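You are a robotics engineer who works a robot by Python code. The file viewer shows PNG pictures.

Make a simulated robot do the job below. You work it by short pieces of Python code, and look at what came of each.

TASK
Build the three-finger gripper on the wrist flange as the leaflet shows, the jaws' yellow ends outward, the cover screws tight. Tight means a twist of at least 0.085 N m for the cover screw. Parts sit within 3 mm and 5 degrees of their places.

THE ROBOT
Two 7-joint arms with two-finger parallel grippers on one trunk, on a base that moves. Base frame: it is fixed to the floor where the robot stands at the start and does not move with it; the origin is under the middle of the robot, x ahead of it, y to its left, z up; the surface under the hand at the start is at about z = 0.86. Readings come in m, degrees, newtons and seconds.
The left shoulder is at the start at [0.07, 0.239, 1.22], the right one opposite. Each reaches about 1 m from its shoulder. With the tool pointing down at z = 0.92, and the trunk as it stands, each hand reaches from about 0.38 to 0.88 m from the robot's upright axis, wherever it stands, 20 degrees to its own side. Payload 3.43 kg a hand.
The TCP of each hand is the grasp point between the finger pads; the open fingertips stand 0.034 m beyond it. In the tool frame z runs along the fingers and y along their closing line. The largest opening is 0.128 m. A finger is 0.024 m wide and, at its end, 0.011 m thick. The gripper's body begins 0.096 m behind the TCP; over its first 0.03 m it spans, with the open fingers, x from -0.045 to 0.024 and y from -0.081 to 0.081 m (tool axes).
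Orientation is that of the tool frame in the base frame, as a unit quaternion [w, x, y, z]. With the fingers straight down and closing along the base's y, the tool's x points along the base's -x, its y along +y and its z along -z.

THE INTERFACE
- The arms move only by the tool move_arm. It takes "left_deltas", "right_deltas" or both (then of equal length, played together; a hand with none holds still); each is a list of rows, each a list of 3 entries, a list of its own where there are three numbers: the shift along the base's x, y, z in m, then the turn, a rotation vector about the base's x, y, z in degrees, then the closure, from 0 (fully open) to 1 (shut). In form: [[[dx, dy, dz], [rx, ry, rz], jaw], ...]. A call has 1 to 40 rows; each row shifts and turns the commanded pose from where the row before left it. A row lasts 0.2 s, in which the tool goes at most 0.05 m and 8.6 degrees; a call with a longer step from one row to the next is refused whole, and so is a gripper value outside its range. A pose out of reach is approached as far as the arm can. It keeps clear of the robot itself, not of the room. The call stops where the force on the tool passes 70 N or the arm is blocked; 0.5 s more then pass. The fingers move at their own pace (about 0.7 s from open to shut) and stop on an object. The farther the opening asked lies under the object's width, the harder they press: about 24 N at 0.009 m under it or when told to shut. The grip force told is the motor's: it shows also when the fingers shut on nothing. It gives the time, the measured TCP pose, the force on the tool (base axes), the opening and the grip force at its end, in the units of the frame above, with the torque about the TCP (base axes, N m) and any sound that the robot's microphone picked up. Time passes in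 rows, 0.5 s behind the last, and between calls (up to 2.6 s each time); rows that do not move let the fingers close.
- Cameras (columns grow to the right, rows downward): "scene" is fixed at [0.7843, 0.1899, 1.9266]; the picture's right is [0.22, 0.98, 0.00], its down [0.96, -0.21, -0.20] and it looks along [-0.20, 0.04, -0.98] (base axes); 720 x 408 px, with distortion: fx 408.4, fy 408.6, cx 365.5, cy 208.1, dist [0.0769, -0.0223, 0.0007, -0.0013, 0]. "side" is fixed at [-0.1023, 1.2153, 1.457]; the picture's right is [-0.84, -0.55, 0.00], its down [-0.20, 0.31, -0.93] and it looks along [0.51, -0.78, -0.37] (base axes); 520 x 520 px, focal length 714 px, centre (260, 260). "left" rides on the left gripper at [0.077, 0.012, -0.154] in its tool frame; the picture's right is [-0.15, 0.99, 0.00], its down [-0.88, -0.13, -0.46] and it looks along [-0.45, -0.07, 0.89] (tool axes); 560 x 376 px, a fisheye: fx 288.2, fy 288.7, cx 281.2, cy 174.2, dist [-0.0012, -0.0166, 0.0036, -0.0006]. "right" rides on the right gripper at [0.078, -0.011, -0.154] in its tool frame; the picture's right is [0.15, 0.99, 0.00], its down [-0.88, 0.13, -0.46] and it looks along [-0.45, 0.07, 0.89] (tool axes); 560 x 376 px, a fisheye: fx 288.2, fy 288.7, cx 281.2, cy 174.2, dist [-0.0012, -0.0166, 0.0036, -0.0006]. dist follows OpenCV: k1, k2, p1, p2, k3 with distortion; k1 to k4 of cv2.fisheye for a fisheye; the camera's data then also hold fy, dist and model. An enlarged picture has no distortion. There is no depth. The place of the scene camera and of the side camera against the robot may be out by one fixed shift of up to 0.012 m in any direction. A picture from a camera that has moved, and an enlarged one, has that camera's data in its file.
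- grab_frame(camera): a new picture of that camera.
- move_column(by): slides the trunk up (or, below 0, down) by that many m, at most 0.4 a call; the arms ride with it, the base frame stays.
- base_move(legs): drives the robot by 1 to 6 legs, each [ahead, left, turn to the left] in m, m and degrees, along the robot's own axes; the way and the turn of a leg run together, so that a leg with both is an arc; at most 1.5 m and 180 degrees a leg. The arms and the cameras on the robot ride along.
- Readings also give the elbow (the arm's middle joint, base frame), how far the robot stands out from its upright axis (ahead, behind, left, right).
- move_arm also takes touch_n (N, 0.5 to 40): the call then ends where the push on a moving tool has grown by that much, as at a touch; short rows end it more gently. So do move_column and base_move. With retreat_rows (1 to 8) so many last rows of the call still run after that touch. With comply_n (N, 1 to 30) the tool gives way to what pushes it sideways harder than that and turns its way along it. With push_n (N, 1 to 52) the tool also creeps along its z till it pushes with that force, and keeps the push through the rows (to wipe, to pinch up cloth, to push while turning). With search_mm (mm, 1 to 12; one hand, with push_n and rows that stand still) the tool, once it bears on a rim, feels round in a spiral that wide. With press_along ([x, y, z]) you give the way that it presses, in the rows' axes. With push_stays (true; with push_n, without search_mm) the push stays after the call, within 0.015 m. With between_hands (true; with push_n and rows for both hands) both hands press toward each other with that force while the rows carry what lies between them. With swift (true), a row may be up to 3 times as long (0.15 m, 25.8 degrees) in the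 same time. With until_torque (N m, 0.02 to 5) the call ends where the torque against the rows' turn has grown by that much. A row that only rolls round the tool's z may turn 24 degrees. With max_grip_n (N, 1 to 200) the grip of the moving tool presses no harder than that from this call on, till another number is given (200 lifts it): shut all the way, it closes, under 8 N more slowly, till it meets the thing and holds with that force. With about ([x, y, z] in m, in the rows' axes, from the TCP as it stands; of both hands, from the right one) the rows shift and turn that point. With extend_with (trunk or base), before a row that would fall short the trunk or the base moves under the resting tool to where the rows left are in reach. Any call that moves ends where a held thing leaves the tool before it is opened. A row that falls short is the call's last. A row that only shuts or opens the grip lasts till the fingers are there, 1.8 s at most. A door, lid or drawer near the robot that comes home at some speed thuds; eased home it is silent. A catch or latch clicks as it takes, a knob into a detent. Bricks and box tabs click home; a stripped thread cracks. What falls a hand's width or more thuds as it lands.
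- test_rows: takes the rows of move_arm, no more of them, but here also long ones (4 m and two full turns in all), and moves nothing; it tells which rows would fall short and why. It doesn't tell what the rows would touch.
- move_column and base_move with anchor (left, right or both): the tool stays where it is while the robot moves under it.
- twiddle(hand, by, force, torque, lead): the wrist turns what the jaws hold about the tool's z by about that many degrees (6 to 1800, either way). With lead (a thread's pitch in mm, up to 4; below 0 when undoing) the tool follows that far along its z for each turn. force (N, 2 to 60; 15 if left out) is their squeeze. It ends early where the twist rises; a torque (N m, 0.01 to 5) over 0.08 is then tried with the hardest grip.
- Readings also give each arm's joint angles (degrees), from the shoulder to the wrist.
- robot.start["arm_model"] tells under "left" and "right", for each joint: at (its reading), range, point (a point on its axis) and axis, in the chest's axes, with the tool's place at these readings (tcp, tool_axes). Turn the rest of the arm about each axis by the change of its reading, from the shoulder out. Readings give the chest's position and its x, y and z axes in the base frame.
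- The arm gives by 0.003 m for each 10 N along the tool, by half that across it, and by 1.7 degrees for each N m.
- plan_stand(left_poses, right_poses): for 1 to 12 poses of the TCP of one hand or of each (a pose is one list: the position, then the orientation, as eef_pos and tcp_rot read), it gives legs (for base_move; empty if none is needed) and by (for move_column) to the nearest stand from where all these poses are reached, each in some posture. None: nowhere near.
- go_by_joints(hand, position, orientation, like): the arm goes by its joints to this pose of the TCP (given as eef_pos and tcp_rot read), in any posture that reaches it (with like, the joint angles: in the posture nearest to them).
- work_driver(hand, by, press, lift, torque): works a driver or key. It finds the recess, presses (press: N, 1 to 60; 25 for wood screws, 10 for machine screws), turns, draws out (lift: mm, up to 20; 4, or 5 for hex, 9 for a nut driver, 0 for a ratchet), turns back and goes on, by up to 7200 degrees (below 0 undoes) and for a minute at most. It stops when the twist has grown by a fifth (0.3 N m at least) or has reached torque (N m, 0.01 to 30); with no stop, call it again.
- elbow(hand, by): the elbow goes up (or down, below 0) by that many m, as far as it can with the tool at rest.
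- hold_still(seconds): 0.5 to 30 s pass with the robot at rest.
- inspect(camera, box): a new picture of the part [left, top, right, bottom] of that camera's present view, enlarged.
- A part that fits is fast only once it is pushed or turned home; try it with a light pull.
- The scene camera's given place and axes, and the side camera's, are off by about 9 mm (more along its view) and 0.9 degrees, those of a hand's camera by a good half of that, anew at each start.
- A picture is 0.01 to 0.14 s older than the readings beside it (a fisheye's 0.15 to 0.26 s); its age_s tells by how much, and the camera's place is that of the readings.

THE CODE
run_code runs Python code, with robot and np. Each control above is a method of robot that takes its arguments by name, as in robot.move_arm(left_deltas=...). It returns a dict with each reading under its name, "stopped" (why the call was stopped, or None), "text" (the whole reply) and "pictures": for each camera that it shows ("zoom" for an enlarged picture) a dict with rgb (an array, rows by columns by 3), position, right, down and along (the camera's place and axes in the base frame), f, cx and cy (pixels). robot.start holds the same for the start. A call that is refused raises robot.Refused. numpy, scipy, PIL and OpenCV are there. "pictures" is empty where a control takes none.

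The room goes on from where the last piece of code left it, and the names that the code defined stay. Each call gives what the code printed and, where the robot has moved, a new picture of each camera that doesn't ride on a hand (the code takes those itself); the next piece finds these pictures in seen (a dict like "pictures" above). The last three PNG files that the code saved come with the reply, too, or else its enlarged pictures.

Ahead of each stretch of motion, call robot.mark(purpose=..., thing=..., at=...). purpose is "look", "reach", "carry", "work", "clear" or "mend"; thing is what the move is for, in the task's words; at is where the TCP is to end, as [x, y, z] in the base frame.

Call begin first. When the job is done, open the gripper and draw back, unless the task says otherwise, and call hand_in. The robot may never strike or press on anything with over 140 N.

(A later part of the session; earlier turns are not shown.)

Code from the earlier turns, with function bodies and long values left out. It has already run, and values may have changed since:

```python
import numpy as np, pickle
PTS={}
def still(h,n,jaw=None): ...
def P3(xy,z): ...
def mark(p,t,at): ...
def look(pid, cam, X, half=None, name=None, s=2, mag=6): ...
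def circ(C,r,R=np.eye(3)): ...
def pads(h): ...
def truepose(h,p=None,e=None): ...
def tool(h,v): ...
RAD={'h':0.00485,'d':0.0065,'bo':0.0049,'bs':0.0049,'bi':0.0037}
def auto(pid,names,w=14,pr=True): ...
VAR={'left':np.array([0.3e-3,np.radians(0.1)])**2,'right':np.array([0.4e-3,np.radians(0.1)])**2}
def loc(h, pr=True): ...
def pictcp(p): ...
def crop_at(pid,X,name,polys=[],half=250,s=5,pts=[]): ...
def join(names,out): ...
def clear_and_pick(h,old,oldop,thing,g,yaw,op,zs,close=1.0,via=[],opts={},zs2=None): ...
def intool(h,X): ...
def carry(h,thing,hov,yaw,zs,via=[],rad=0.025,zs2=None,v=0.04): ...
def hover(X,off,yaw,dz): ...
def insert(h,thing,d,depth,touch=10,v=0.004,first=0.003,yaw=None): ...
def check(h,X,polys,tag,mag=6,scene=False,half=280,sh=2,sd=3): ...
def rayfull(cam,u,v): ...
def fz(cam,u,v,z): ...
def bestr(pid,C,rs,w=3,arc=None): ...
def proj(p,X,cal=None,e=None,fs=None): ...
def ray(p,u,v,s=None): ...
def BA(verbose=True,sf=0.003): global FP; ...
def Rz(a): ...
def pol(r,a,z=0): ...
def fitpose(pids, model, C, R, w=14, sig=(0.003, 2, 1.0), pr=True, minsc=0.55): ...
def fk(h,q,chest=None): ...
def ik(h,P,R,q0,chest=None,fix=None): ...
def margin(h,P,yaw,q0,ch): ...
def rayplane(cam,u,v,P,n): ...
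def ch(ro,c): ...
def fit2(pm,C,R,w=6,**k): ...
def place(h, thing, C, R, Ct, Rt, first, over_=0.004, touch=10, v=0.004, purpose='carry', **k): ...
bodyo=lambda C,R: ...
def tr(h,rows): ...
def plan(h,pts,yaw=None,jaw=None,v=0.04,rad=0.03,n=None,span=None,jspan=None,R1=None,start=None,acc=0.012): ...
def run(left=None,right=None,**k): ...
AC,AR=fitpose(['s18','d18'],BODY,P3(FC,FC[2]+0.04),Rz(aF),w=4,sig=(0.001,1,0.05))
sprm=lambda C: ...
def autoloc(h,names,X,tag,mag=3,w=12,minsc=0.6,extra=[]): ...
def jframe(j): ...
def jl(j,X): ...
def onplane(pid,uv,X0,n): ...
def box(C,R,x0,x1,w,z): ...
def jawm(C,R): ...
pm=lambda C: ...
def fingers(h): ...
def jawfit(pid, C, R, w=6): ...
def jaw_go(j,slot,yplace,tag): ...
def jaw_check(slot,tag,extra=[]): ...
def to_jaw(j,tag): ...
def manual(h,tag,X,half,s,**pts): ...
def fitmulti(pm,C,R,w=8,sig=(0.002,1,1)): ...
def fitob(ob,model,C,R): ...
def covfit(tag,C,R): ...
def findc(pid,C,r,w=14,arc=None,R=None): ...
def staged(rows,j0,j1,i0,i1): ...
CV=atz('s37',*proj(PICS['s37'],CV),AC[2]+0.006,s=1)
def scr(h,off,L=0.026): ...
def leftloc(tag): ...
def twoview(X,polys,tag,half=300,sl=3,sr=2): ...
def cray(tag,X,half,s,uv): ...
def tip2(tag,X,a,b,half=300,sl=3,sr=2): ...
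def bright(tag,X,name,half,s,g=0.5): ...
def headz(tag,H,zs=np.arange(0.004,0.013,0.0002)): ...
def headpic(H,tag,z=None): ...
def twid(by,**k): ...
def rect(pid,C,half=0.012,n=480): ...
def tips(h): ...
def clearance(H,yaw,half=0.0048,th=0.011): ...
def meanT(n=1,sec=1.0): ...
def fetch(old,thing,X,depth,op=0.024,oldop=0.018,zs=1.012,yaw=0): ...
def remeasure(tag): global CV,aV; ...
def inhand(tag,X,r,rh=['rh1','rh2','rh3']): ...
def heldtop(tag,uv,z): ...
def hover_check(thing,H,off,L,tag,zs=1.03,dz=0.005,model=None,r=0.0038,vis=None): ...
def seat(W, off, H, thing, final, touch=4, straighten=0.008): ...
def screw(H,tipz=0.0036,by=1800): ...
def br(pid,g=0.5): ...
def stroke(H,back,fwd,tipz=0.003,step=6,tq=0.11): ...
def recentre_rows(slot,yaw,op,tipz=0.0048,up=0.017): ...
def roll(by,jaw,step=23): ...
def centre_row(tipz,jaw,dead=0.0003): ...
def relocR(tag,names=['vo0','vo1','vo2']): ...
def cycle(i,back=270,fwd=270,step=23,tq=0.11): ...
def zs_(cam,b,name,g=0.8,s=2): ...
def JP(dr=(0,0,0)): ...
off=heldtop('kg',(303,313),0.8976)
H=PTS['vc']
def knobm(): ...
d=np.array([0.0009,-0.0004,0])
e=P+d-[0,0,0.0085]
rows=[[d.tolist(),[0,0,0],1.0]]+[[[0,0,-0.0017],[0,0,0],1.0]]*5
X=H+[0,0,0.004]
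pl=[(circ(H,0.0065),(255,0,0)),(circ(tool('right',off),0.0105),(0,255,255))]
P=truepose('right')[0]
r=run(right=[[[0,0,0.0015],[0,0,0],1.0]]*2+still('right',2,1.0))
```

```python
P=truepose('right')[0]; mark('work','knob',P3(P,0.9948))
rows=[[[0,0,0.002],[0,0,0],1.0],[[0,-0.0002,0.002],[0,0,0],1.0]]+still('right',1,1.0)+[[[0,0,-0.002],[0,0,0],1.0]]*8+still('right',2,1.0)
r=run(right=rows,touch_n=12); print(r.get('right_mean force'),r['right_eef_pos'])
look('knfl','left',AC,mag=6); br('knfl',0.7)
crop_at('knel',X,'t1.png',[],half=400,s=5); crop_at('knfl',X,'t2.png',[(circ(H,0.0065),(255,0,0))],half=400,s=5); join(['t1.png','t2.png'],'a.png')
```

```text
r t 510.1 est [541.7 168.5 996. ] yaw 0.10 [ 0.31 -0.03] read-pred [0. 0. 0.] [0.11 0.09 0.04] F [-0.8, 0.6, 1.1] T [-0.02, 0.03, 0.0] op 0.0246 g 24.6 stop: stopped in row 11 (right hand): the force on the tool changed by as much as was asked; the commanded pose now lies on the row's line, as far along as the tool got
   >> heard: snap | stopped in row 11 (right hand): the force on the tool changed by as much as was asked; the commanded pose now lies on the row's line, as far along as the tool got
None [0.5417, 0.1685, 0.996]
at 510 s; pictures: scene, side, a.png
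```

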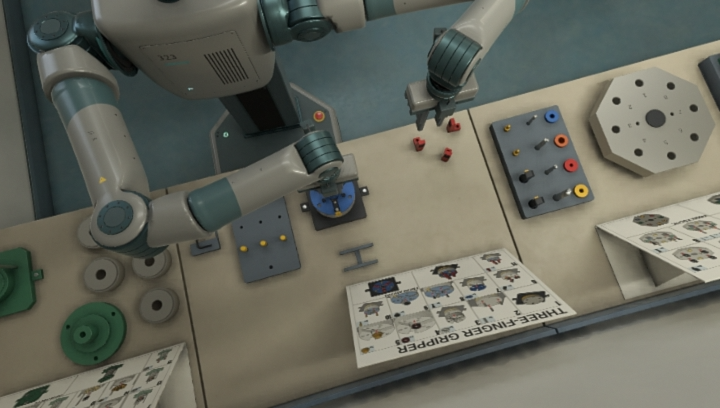

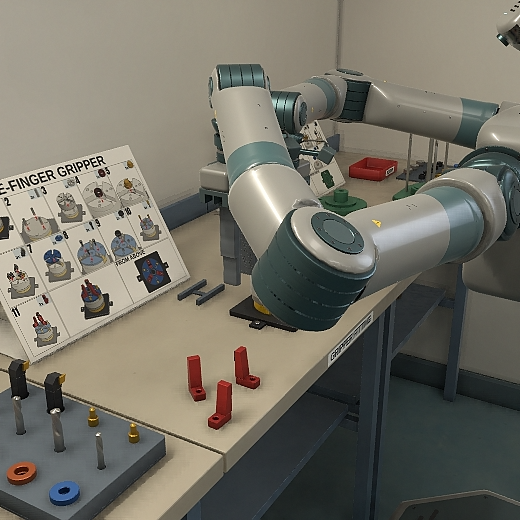

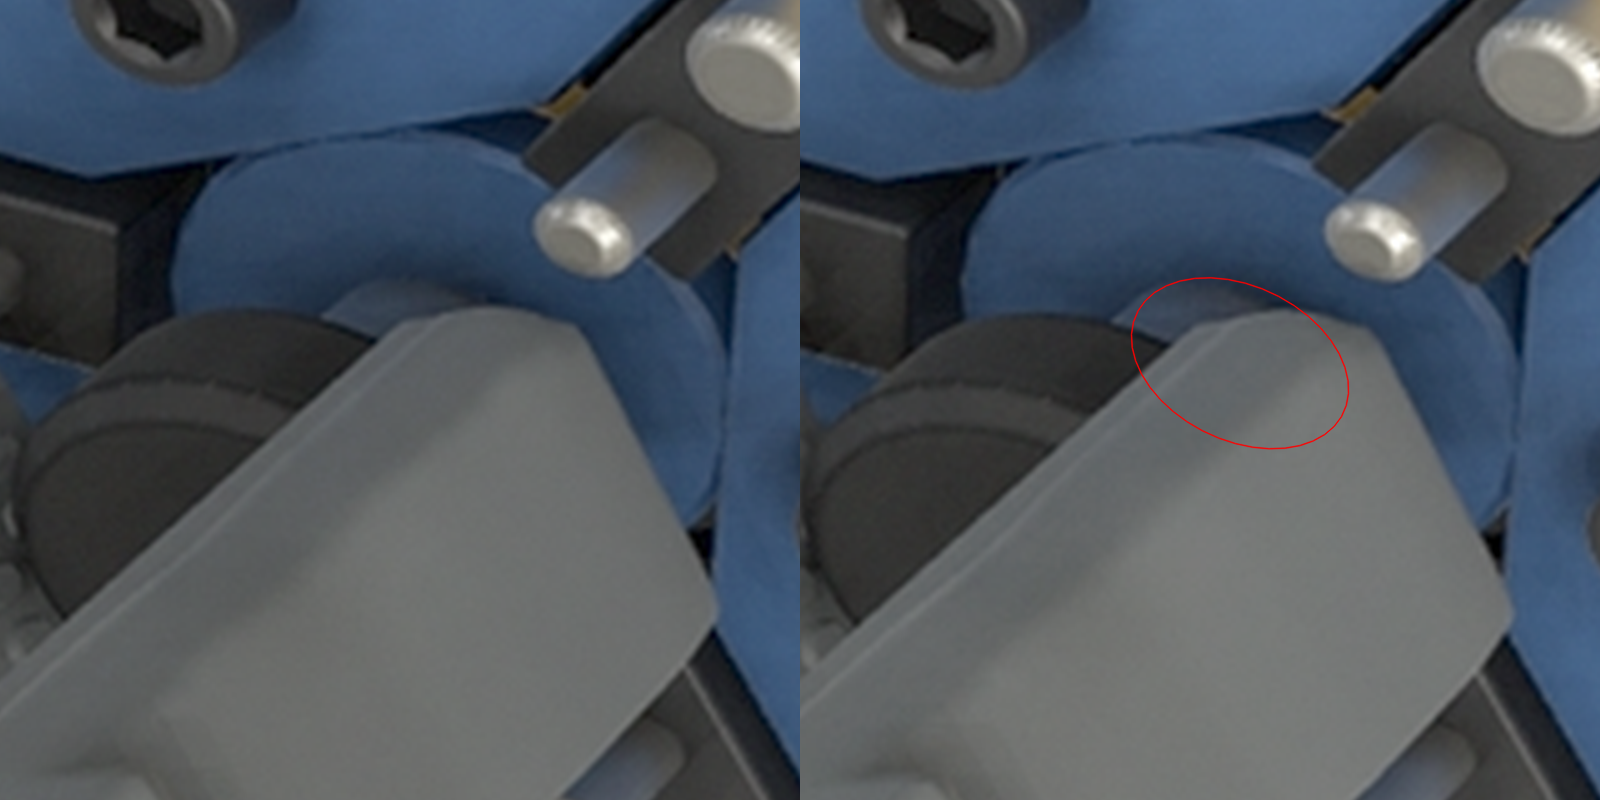

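```python
P=truepose('right')[0]; mark('work','knob',P+[0,0,0.0016])
r=run(right=[[[0,0,0.0016],[0,0,0],1.0]]+still('right',3,1.0)); print(r['right_mean force'],r['right_eef_pos'])
look('kngl','left',AC,mag=6); br('kngl',0.7)
crop_at('knfl',X,'t1.png',[],half=400,s=5); crop_at('kngl',X,'t2.png',[(circ(H,0.0065),(255,0,0))],half=400,s=5); join(['t1.png','t2.png'],'a.png')
```

```text
r t 510.9 est [541.7 168.5 996.8] yaw 0.11 [ 0.28 -0.02] read-pred [-0.1 -0.1 -1.6] [-0.08  0.03  0.01] F [-0.7, 2.5, -6.4] T [0.08, -0.01, -0.07] op 0.0246 g 23.9 stop: None
[0.11, 1.63, -4.62] [0.5416, 0.1684, 0.996]
at 511 s; pictures: scene, side, a.png
```

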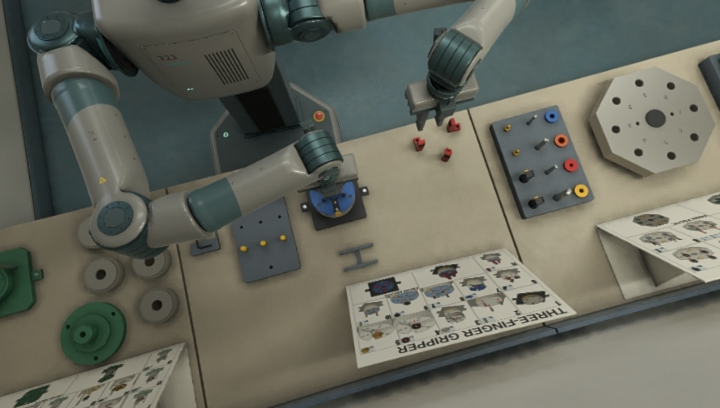

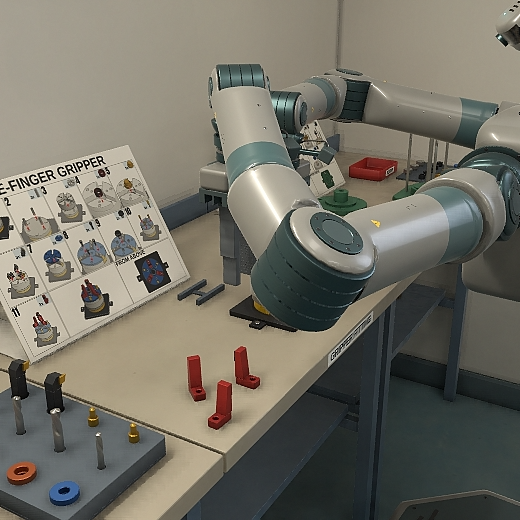

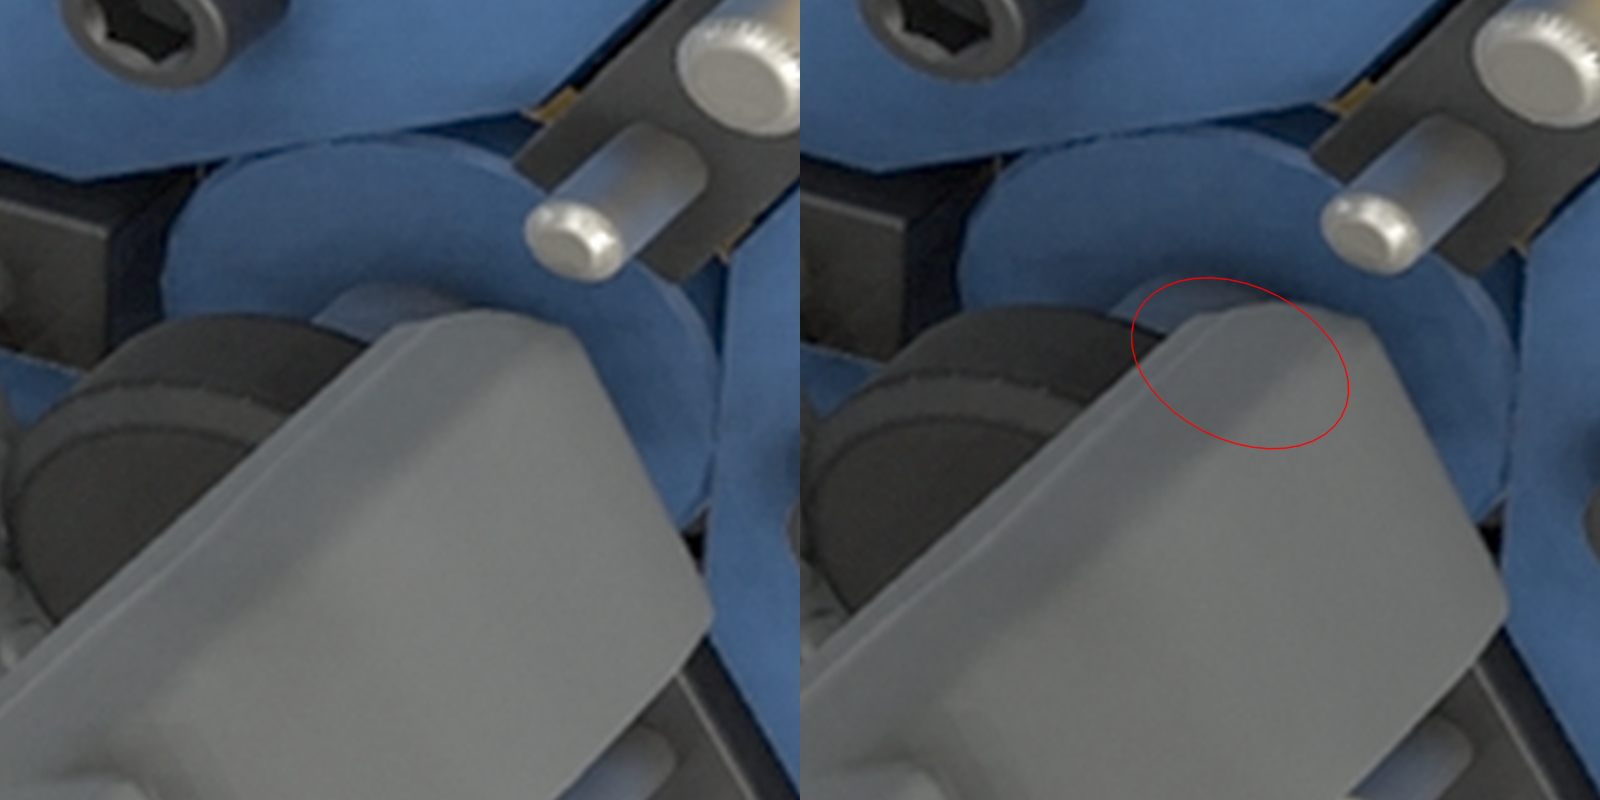

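```python
def getpin(old,k,tag,oldop,zs=1.02):
    r=fetch(old,'yellow pin',PTS[k],0.0115,op=0.028,oldop=oldop,zs=zs,yaw=0)
    look(tag,'right',tool('right',[0.03,0,0.03]),mag=2.0); nm=[n for n in('rs1','rs2','rs3','rh1','rh2','rh3') if findc(tag,PTS[n],RAD[n[:2]],8)[2]>0.9]; auto(tag,nm,w=8); loc('right')
    Y=tool('right',[0,0,0.03]); look(tag+'b','right',Y,mag=6); br(tag+'b',0.7)
    crop_at(tag+'b',Y,'a.png',pads('right')+[circ(PTS[k],0.0047)],half=300,s=2); print('in tool',intool('right',PTS[k])*1000)
    remeasure(tag+'s')
    crop_at(tag+'s',AC,'b.png',JP()+[circ(PTS[k],0.0043) for k in('vo0','vo1','vo2')]+[circ(CV+[0,0,0.021],0.0105)],half=450,s=3)
FREE=[0,1,2]
getpin('knob','y3','p1g',0.031)
```

```text
r t 512.4 est [541.6 168.4 996.6] yaw 0.11 [ 0.26 -0.01] read-pred [-0.2 -0.1 -0.5] [-0.05  0.02  0.01] F [-0.2, -0.7, 0.1] T [-0.01, -0.01, 0.01] op 0.0315 g 0.0 stop: None
r t 515.2 est [616.6  23.5 930.8] yaw -0.00 [-0.13  0.04] read-pred [-1.9 -0.8  1.6] [-0.34  0.11 -0.  ] F [-0.7, 0.4, 0.7] T [0.03, -0.04, 0.02] op 0.0101 g 24.0 stop: None
p1g [('rs1', [-0.0, 1.6], np.float64(1.32)), ('rs2', [-0.6, 1.6], np.float64(1.35)), ('rs3', [-1.4, 1.2], np.float64(1.47)), ('rh1', [0.4, 3.0], np.float64(1.24)), ('rh2', [-0.4, 3.2], np.float64(1.27)), ('rh3', [-2.0, 2.6], np.float64(1.3))]
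loc right [615.84  23.95 931.75] yaw -0.02 [-0.13  0.1 ] shift [-0.72  0.41  0.94] [-0.01  0.06 -0.02] res {'rs1': 0.1, 'rs2': 0.1, 'rs3': 0.2, 'rh1': 0.2, 'rh2': 0.4, 'rh3': 0.4}
in tool [-2.0606  0.1985 24.5846]
fit [540.91 169.39 945.2 ] yaw 3.16 zaxis [-0.  0.] res [0.1, 0.2, 0.2]
cover [ 0.9215 -0.2823  6.    ] 3.155714335991994
at 515 s; pictures: scene, side, a.png, b.png
```

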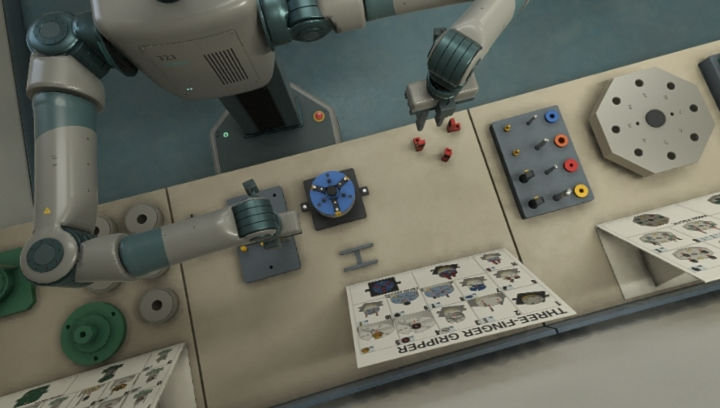

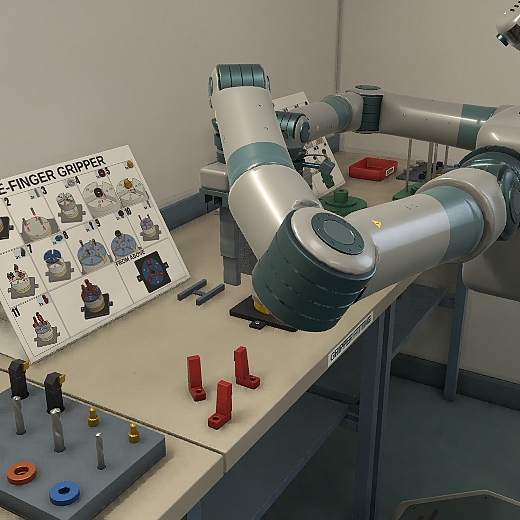

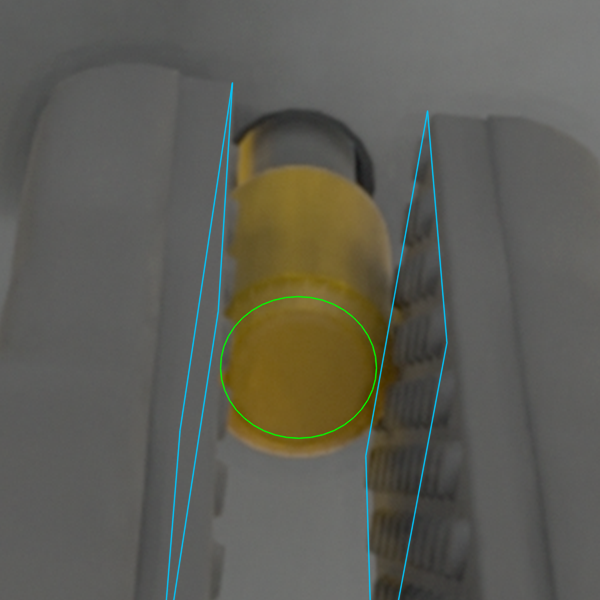

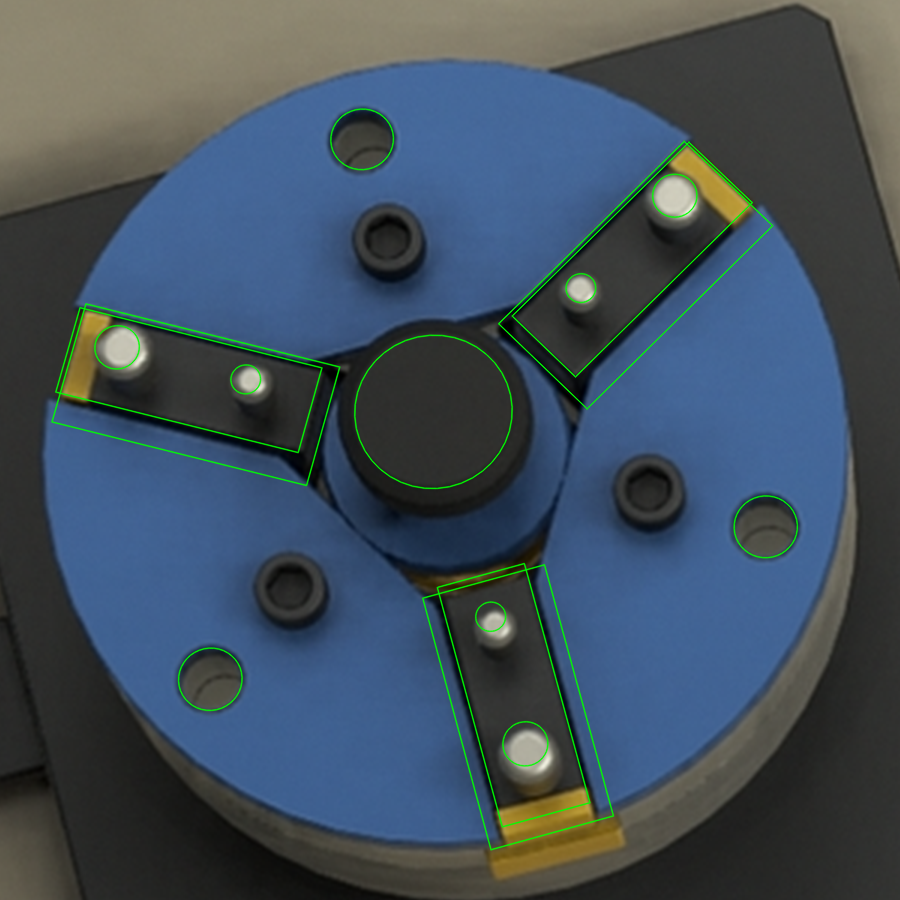

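```python
off=heldtop('p1g',(302,377),PTS['y3'][2]); H=PTS['vo2']
LP=0.045
def pinm(): return [circ(tool('right',off),0.0047),circ(tool('right',off+[0,0,0.020]),0.006),circ(tool('right',off+[0,0,LP]),0.004)]
RAD['sh']=[(0.0047,-0.0006),(0.003,0)]
def heads():
    for i in range(3): PTS['sh%d'%i]=PTS['vi%d'%i]+[0,0,0.006]
heads(); VISR=['vo0','vo1','vo2','sh0','sh1']; LV=['vo1','vo0','vo2']
hover_check('yellow pin',H,off,LP,'p1',zs=1.045,dz=0.005,model=pinm,r=0.005)
```

```text
top in tool [-2.6085  0.4954 24.583 ]
r t 518.0 est [ 563.9  130.5 1019.3] yaw 0.00 [-0.03 -0.12] read-pred [ 1.3 -1.3 -1.6] [-0.11 -0.46 -0.  ] F [0.6, -0.5, -0.6] T [0.0, -0.02, -0.01] op 0.0101 g 23.9 stop: None
rp1 [('vo0', [-1.0, 0.2], 1.38), ('vo1', [-1.8, -0.4], 1.07), ('vo2', [-2.2, 2.0], 0.72), ('sh0', [-1.4, -0.2], 1.22), ('sh1', [-1.8, -0.6], 1.08)]
loc right [ 563.93  131.18 1018.48] yaw -0.06 [-0.01 -0.11] shift [ 0.06  0.72 -0.77] [ 0.02  0.01 -0.06] res {'vo0': 0.2, 'vo1': 0.0, 'vo2': 1.7, 'sh0': 0.3, 'sh1': 0.4}
lp1 [('vo1', [0.8, 0.8], 1.03), ('vo0', [-0.2, 0.4], 1.06), ('vo2', [0.6, 0.8], 1.08)]
loc left [ 452.57  420.04 1067.82] yaw 1.88 [ 0.01 -0.12] shift [-0.23  0.03  0.05] [-0.01  0.02 -0.  ] res {'f1': 0.2, 'f3': 0.1, 'vo1': 0.2, 'vo0': 0.6, 'vo2': 0.2}
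tip-hole [ 1.0147 -0.1668  3.1807]
at 518 s; pictures: scene, side, a.png
```

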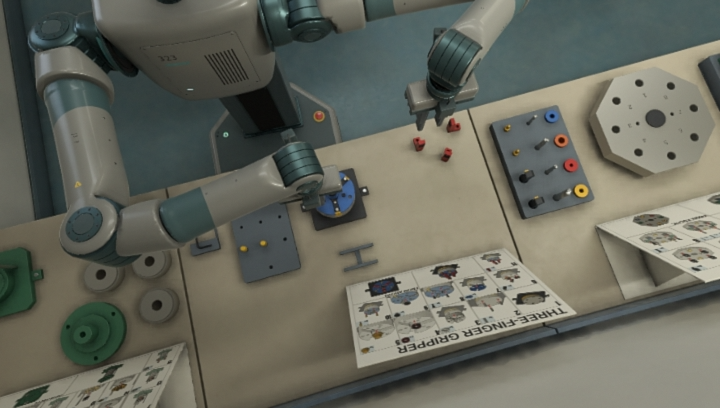

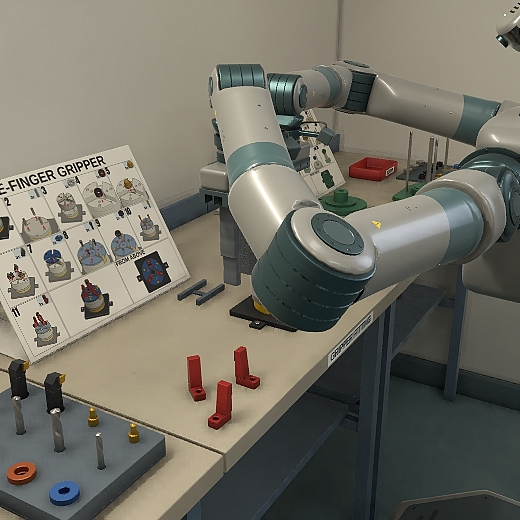

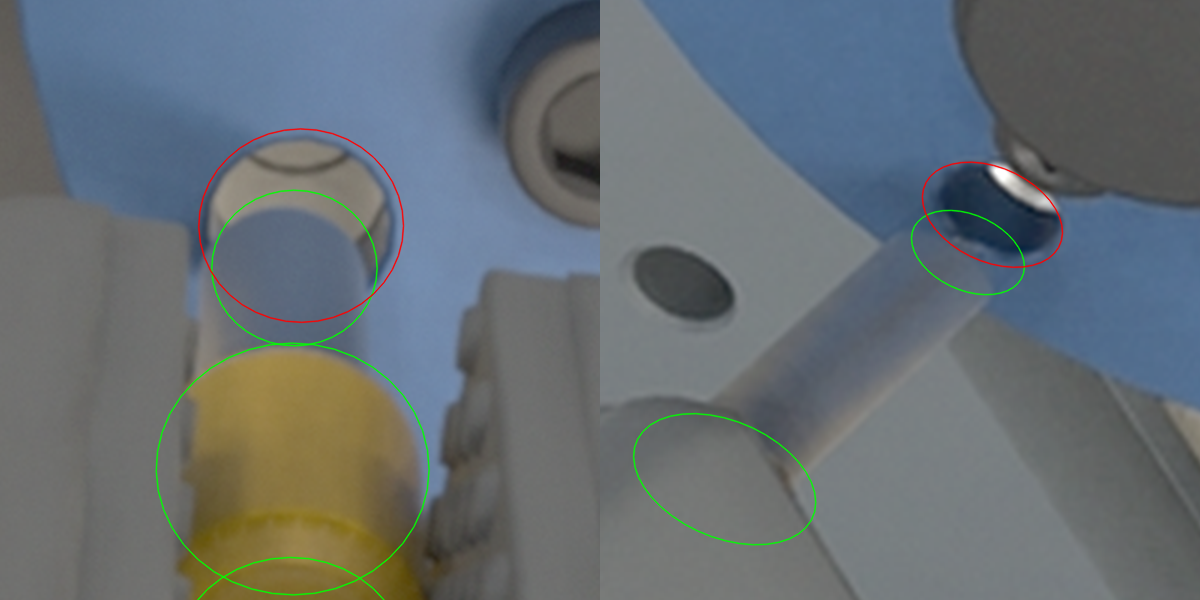

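```python
W,e=tip2('cp1',H+[0,0,.01],(283,284),(947,268),sl=5,sr=3); print((W-H)*1000,e,intool('right',W)*1000, off*1000)
X=H+[0,0,0.01]; pl=[circ(W,0.004)]
crop_at('cp1h',X,'t1.png',pl,half=300,s=3); crop_at('cp1l',X,'t2.png',pl,half=300,s=5); join(['t1.png','t2.png'],'a.png')
```

```text
[ 1.1797 -0.7016  4.8014] [0.09 0.09] [-2.7771 -0.1349 67.9627] [-2.6085  0.4    24.583 ]
at 518 s; pictures: a.png
```

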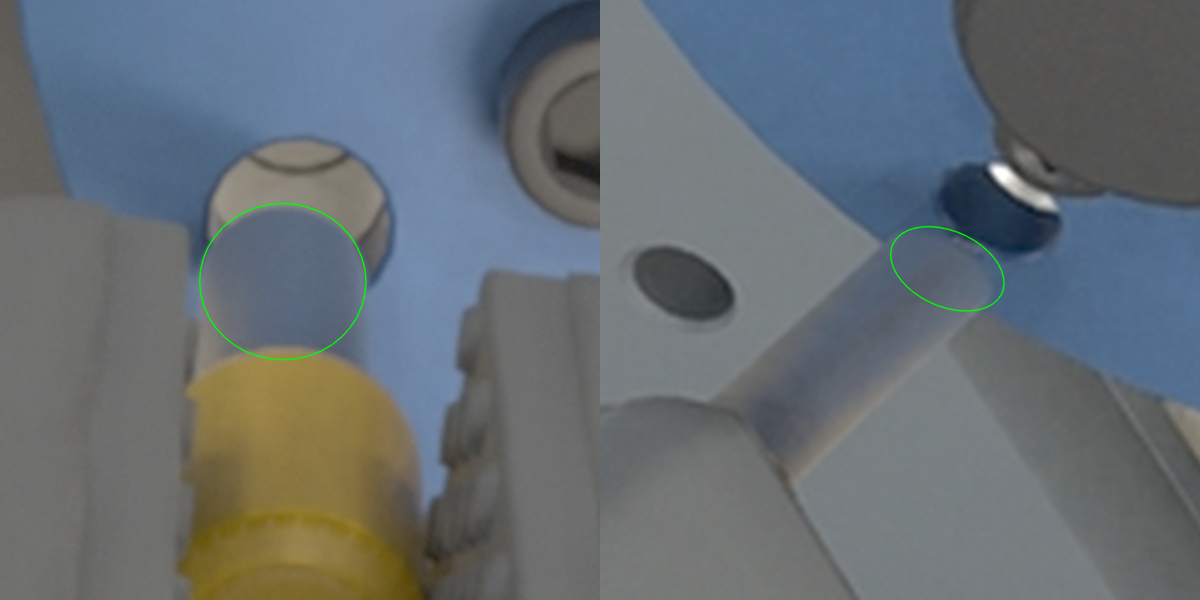

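```python
def seat2(W,off,H,thing,final,L,touch=11,k=0.5):
    P=truepose('right')[0]; top=tool('right',off); land=P3(tool('right',off+[0,0,L])-H,0); h0=W[2]-H[2]
    a=P+P3(H-W+k*land,-max(h0-0.002,0.001)); b=P3(a,a[2]-0.0045); c=P+P3(H-(top+W)/2+k*land,-(h0+0.008)); d=P3(c,P[2]-(top[2]-H[2]-final))
    mark('carry',thing,d); r=run(right=plan('right',[a,b,c,d],0,v=0.003,rad=0.001),touch_n=touch); print('sank',((P-truepose('right')[0])[2]*1000).round(1),'of',((P-d)[2]*1000).round(1)); return r
def pincheck(tag):
    autoloc('right',VISR,AC,tag,mag=2.4,minsc=0.75); print('top over cover',(tool('right',off)-H)*1000)
    look(tag+'l','left',AC,mag=6); br(tag+'l',0.7); look(tag+'h','right',H,mag=6); br(tag+'h',0.7); X=H+[0,0,0.008]
    pl=[(circ(H,0.006),(255,0,0)),(circ(H+[0,0,0.02],0.0047),(0,255,255))]
    crop_at(tag+'h',X,'t1.png',pl,half=300,s=2); crop_at(tag+'l',X,'t2.png',pl,half=300,s=4); join(['t1.png','t2.png'],'a.png')
r=seat2(W,off,H,'yellow pin',0.0155,LP)
pincheck('p1d')
```

```text
r t 520.8 est [562.9 132.2 990.2] yaw 0.00 [ 0.   -0.06] read-pred [-0.5  0.7  4.4] [-0.   -0.46 -0.  ] F [0.5, 0.0, 7.9] T [0.05, 0.0, 0.02] op 0.0101 g 23.8 stop: None
sank 28.3 of 32.7
p1d [('vo0', [1.8, -0.0], 1.38), ('vo1', [1.6, -1.0], 1.03), ('sh0', [1.8, -0.4], 1.22), ('sh1', [1.6, -1.0], 1.08)]
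loc right [563.21 131.78 990.09] yaw -0.01 [-0.05 -0.08] shift [ 0.31 -0.42 -0.11] [-0.05 -0.01 -0.01] res {'vo0': 0.5, 'vo1': 0.3, 'sh0': 0.3, 'sh1': 0.3}
top over cover [ 0.199   0.4241 19.7913]
at 521 s; pictures: scene, side, a.png
```

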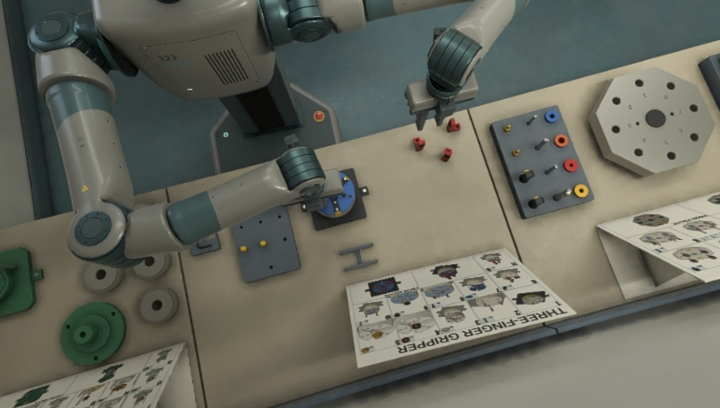

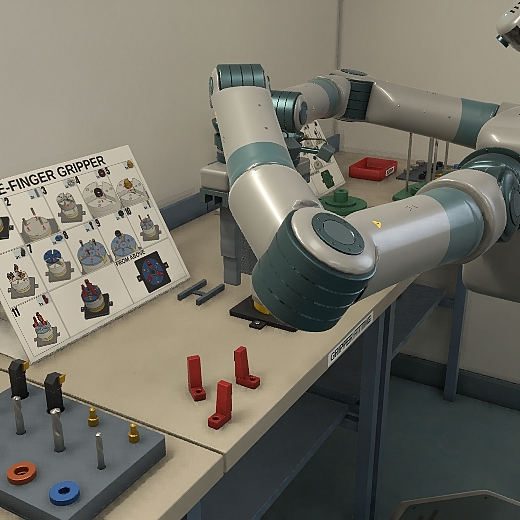

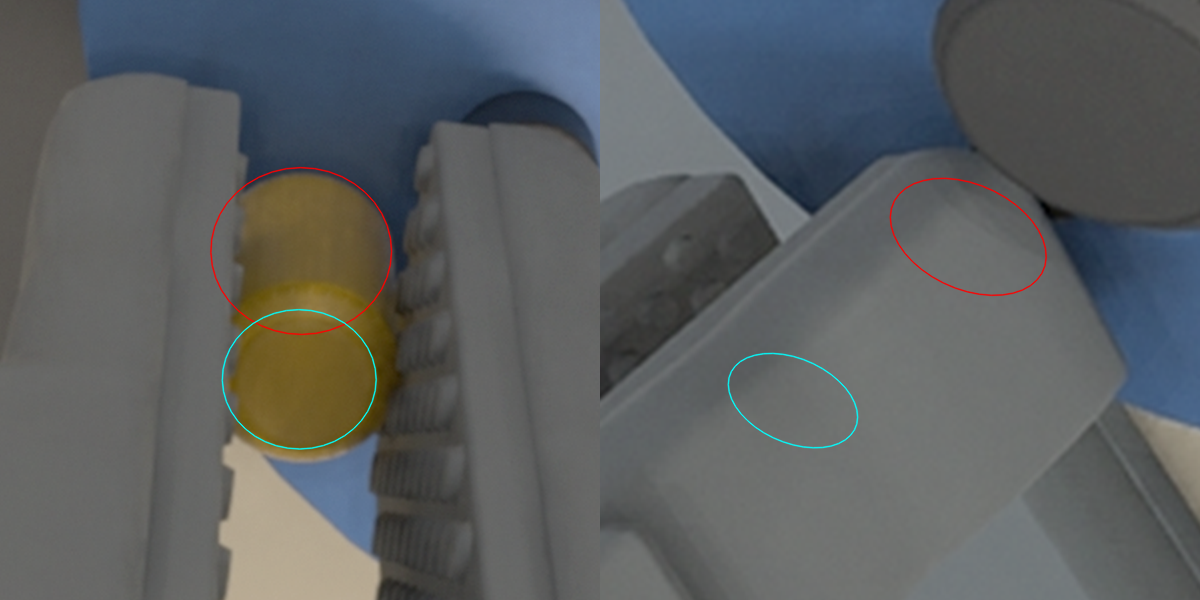

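```python
P=truepose('right')[0]; mark('work','yellow pin',P-[0,0,0.001])
r=run(right=[[[0,0,-0.001],[0,0,0],1.0]]*3+still('right',2,1.0),touch_n=6); print(r.get('right_mean force'),r['right_eef_pos'])
VAR['right'][0]=2e-6; pincheck('p1e')
```

```text
r t 522.5 est [563.9 132.6 989.8] yaw -0.08 [-0.17 -0.1 ] read-pred [0. 0. 0.] [-0.18 -0.04 -0.1 ] F [-0.1, -0.1, 0.4] T [-0.01, 0.07, 0.0] op 0.0101 g 24.1 stop: stopped in row 5 (right hand): the force on the tool changed by as much as was asked; the commanded pose now lies on the row's line, as far along as the tool got
   >> stopped in row 5 (right hand): the force on the tool changed by as much as was asked; the commanded pose now lies on the row's line, as far along as the tool got
[0.2, -1.15, 14.45] [0.5639, 0.1326, 0.9898]
p1e [('vo0', [1.4, 1.4], 1.38), ('vo1', [1.4, 1.2], 1.02), ('sh0', [1.2, 1.0], 1.23), ('sh1', [1.4, 0.8], 1.1)]
loc right [563.71 132.17 989.39] yaw -0.07 [-0.19 -0.08] shift [-0.19 -0.43 -0.41] [-0.03  0.02  0.01] res {'vo0': 0.3, 'vo1': 0.2, 'sh0': 0.2, 'sh1': 0.3}
top over cover [ 0.7053  0.7467 19.0865]
at 522 s; pictures: scene, side, a.png
```

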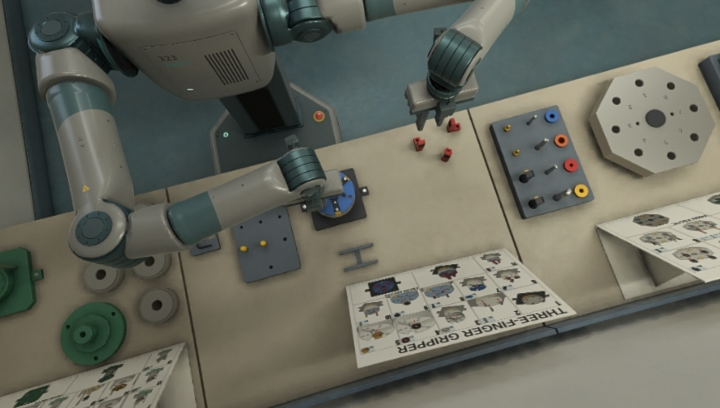

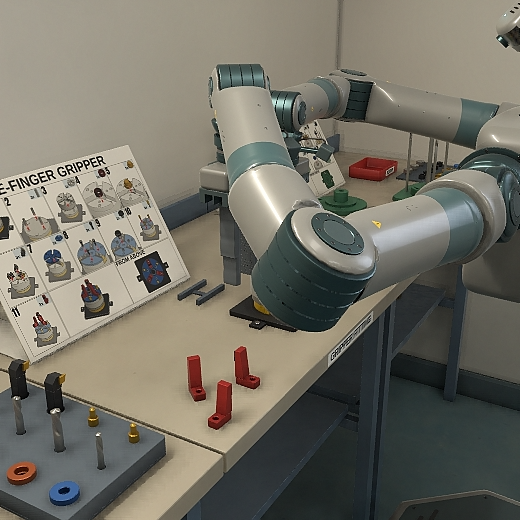

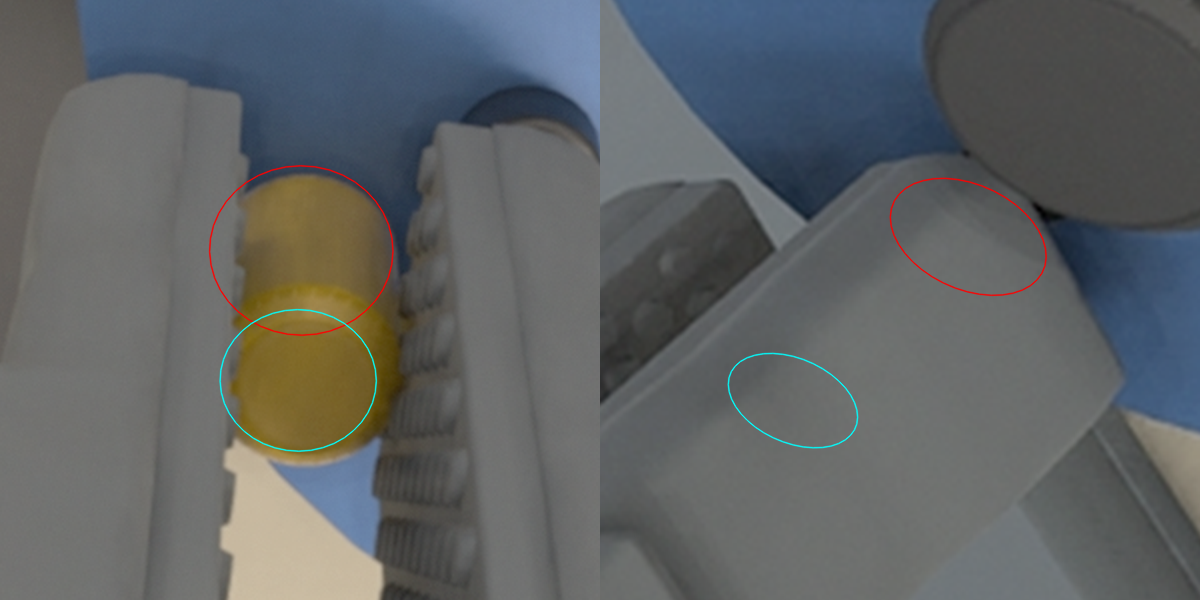

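```python
FREE=[0,1]
getpin('yellow pin','y2','p2g',0.017,zs=1.02)
leftloc('p2gl'); br('p2gl',0.7); Hh=PTS['vo2']
crop_at('p2gl',Hh+[0,0,0.01],'c.png',[(circ(Hh,0.006),(255,0,0)),(circ(Hh+[0,0,0.02],0.0047),(0,255,255))],half=400,s=5)
```

```text
r t 523.0 est [563.7 132.2 989.4] yaw -0.07 [-0.2  -0.09] read-pred [0.3 0.6 0.5] [-0.03 -0.03 -0.05] F [-0.5, -1.4, 0.0] T [0.01, 0.03, 0.04] op 0.0166 g 0.1 stop: None
r t 525.9 est [620.8 -25.8 930.4] yaw -0.00 [ 0.   -0.03] read-pred [ 0.3 -0.   1.2] [-0.   -0.11  0.  ] F [1.0, -0.5, -0.4] T [0.01, -0.03, 0.03] op 0.0107 g 23.7 stop: None
p2g [('rs1', [-1.8, -0.2], np.float64(1.4)), ('rs2', [-1.8, -0.0], np.float64(1.5)), ('rs3', [-2.0, -0.4], np.float64(1.55)), ('rh1', [-2.4, -1.0], np.float64(1.24)), ('rh2', [-2.0, -0.4], np.float64(1.31)), ('rh3', [-2.4, -0.4], np.float64(1.4))]
loc right [620.8  -24.97 930.42] yaw 0.00 [ 0.04 -0.04] shift [ 0.01  0.82 -0.02] [ 0.04 -0.    0.  ] res {'rs1': 0.2, 'rs2': 0.3, 'rs3': 0.2, 'rh1': 0.5, 'rh2': 0.2, 'rh3': 0.3}
in tool [ 0.2575 -0.8151 23.2762]
fit [541.   169.36 945.22] yaw 3.20 zaxis [-0. -0.] res [0.2, 0.2]
cover [ 1.0027 -0.3205  6.    ] 3.198912721181185
p2gl [('vo1', [0.4, -0.8], 1.03), ('vo0', [-0.4, -0.8], 1.06), ('vo2', [4.2, 2.2], 0.69)]
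loc left [ 452.7   420.04 1067.97] yaw 1.89 [-0.   -0.11] shift [0.13 0.01 0.14] [-0.01  0.01  0.01] res {'f1': 0.3, 'f3': 0.3, 'vo1': 0.2, 'vo0': 0.4}
at 526 s; pictures: scene, side, a.png, b.png, c.png
```

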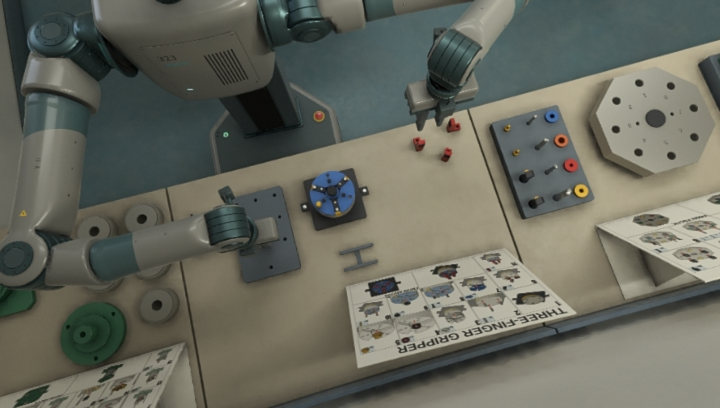

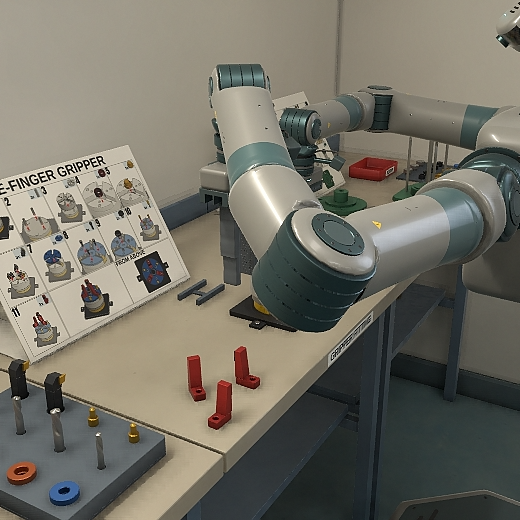

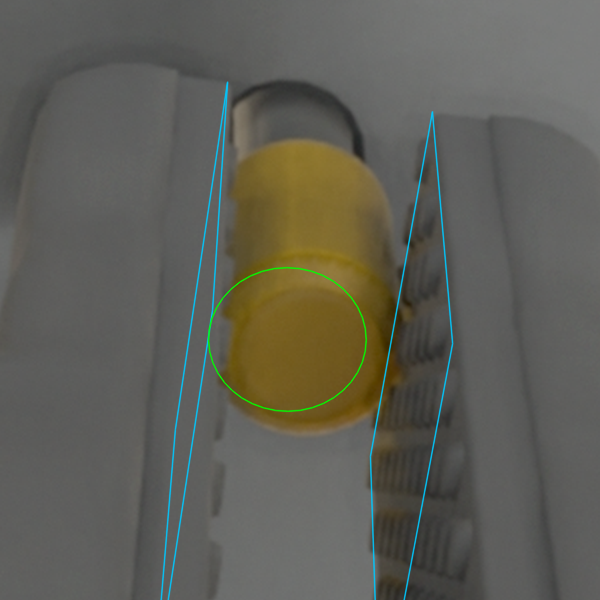

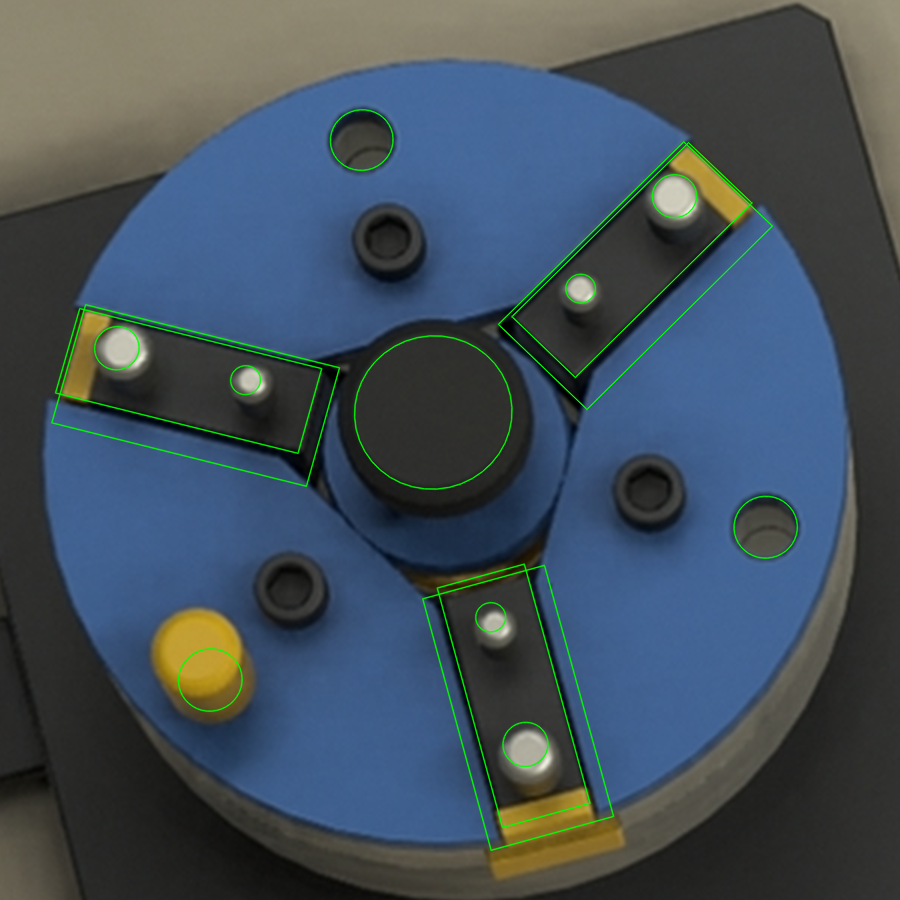

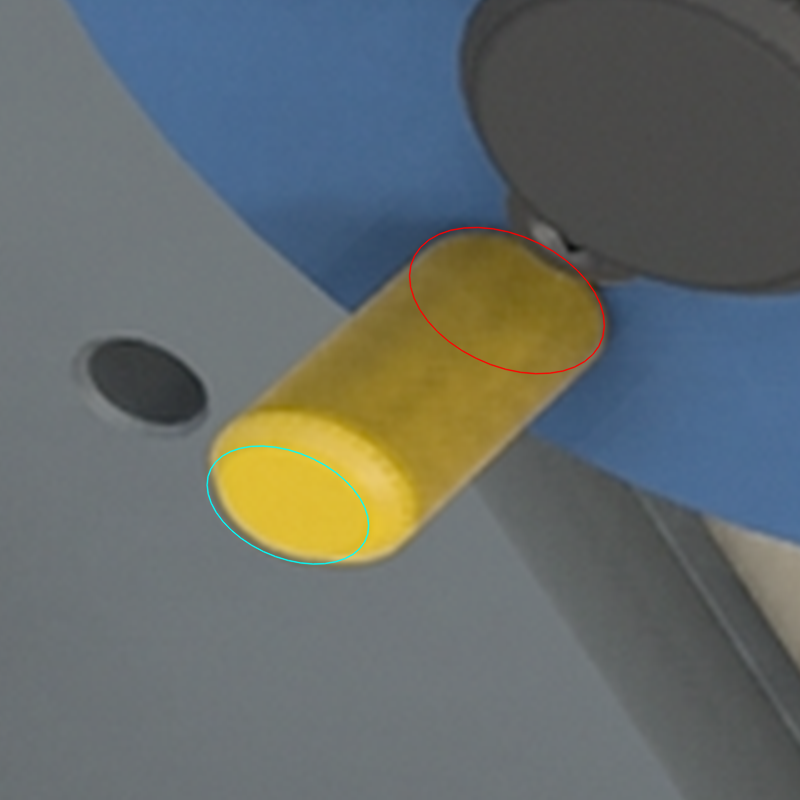

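```python
off=heldtop('p2g',(302,352),PTS['y2'][2]); H=PTS['vo0']; LP=0.0436
heads(); VISR=['vo1','sh0','sh1','sh2','vo0']; LV=['vo1','vo0']
hover_check('yellow pin',H,off,LP,'p2',zs=1.045,dz=0.0065,model=pinm,r=0.005)
```

```text
top in tool [-0.3733  0.1604 23.2772]
r t 529.1 est [ 561.5  208.6 1018.9] yaw 0.00 [-0.   -0.04] read-pred [ 0.6 -0.6 -0.3] [ 0.   -0.11  0.  ] F [-1.0, 0.8, 0.1] T [0.02, -0.03, 0.0] op 0.0107 g 23.4 stop: None
rp2 [('vo1', [-2.8, -3.0], 0.92), ('sh0', [-2.0, -2.8], 0.94), ('sh1', [-2.4, -3.2], 0.9), ('sh2', [-2.6, -3.0], 0.96), ('vo0', [-2.0, -2.0], 0.72)]
loc right [ 562.35  209.57 1018.88] yaw 0.01 [ 0.01 -0.05] shift [0.86 0.94 0.02] [ 0.01 -0.01  0.01] res {'vo1': 0.4, 'sh0': 0.3, 'sh1': 0.2, 'sh2': 0.4, 'vo0': 0.4}
lp2 [('vo1', [0.4, 0.2], 1.03), ('vo0', [-0.4, 0.2], 0.99)]
loc left [ 452.75  419.91 1067.83] yaw 1.89 [-0.01 -0.11] shift [ 0.05 -0.13 -0.14] [-0.    0.01 -0.  ] res {'f1': 0.2, 'f3': 0.2, 'vo1': 0.3, 'vo0': 0.6}
tip-hole [1.3725 0.4495 6.2875]
at 529 s; pictures: scene, side, a.png
```

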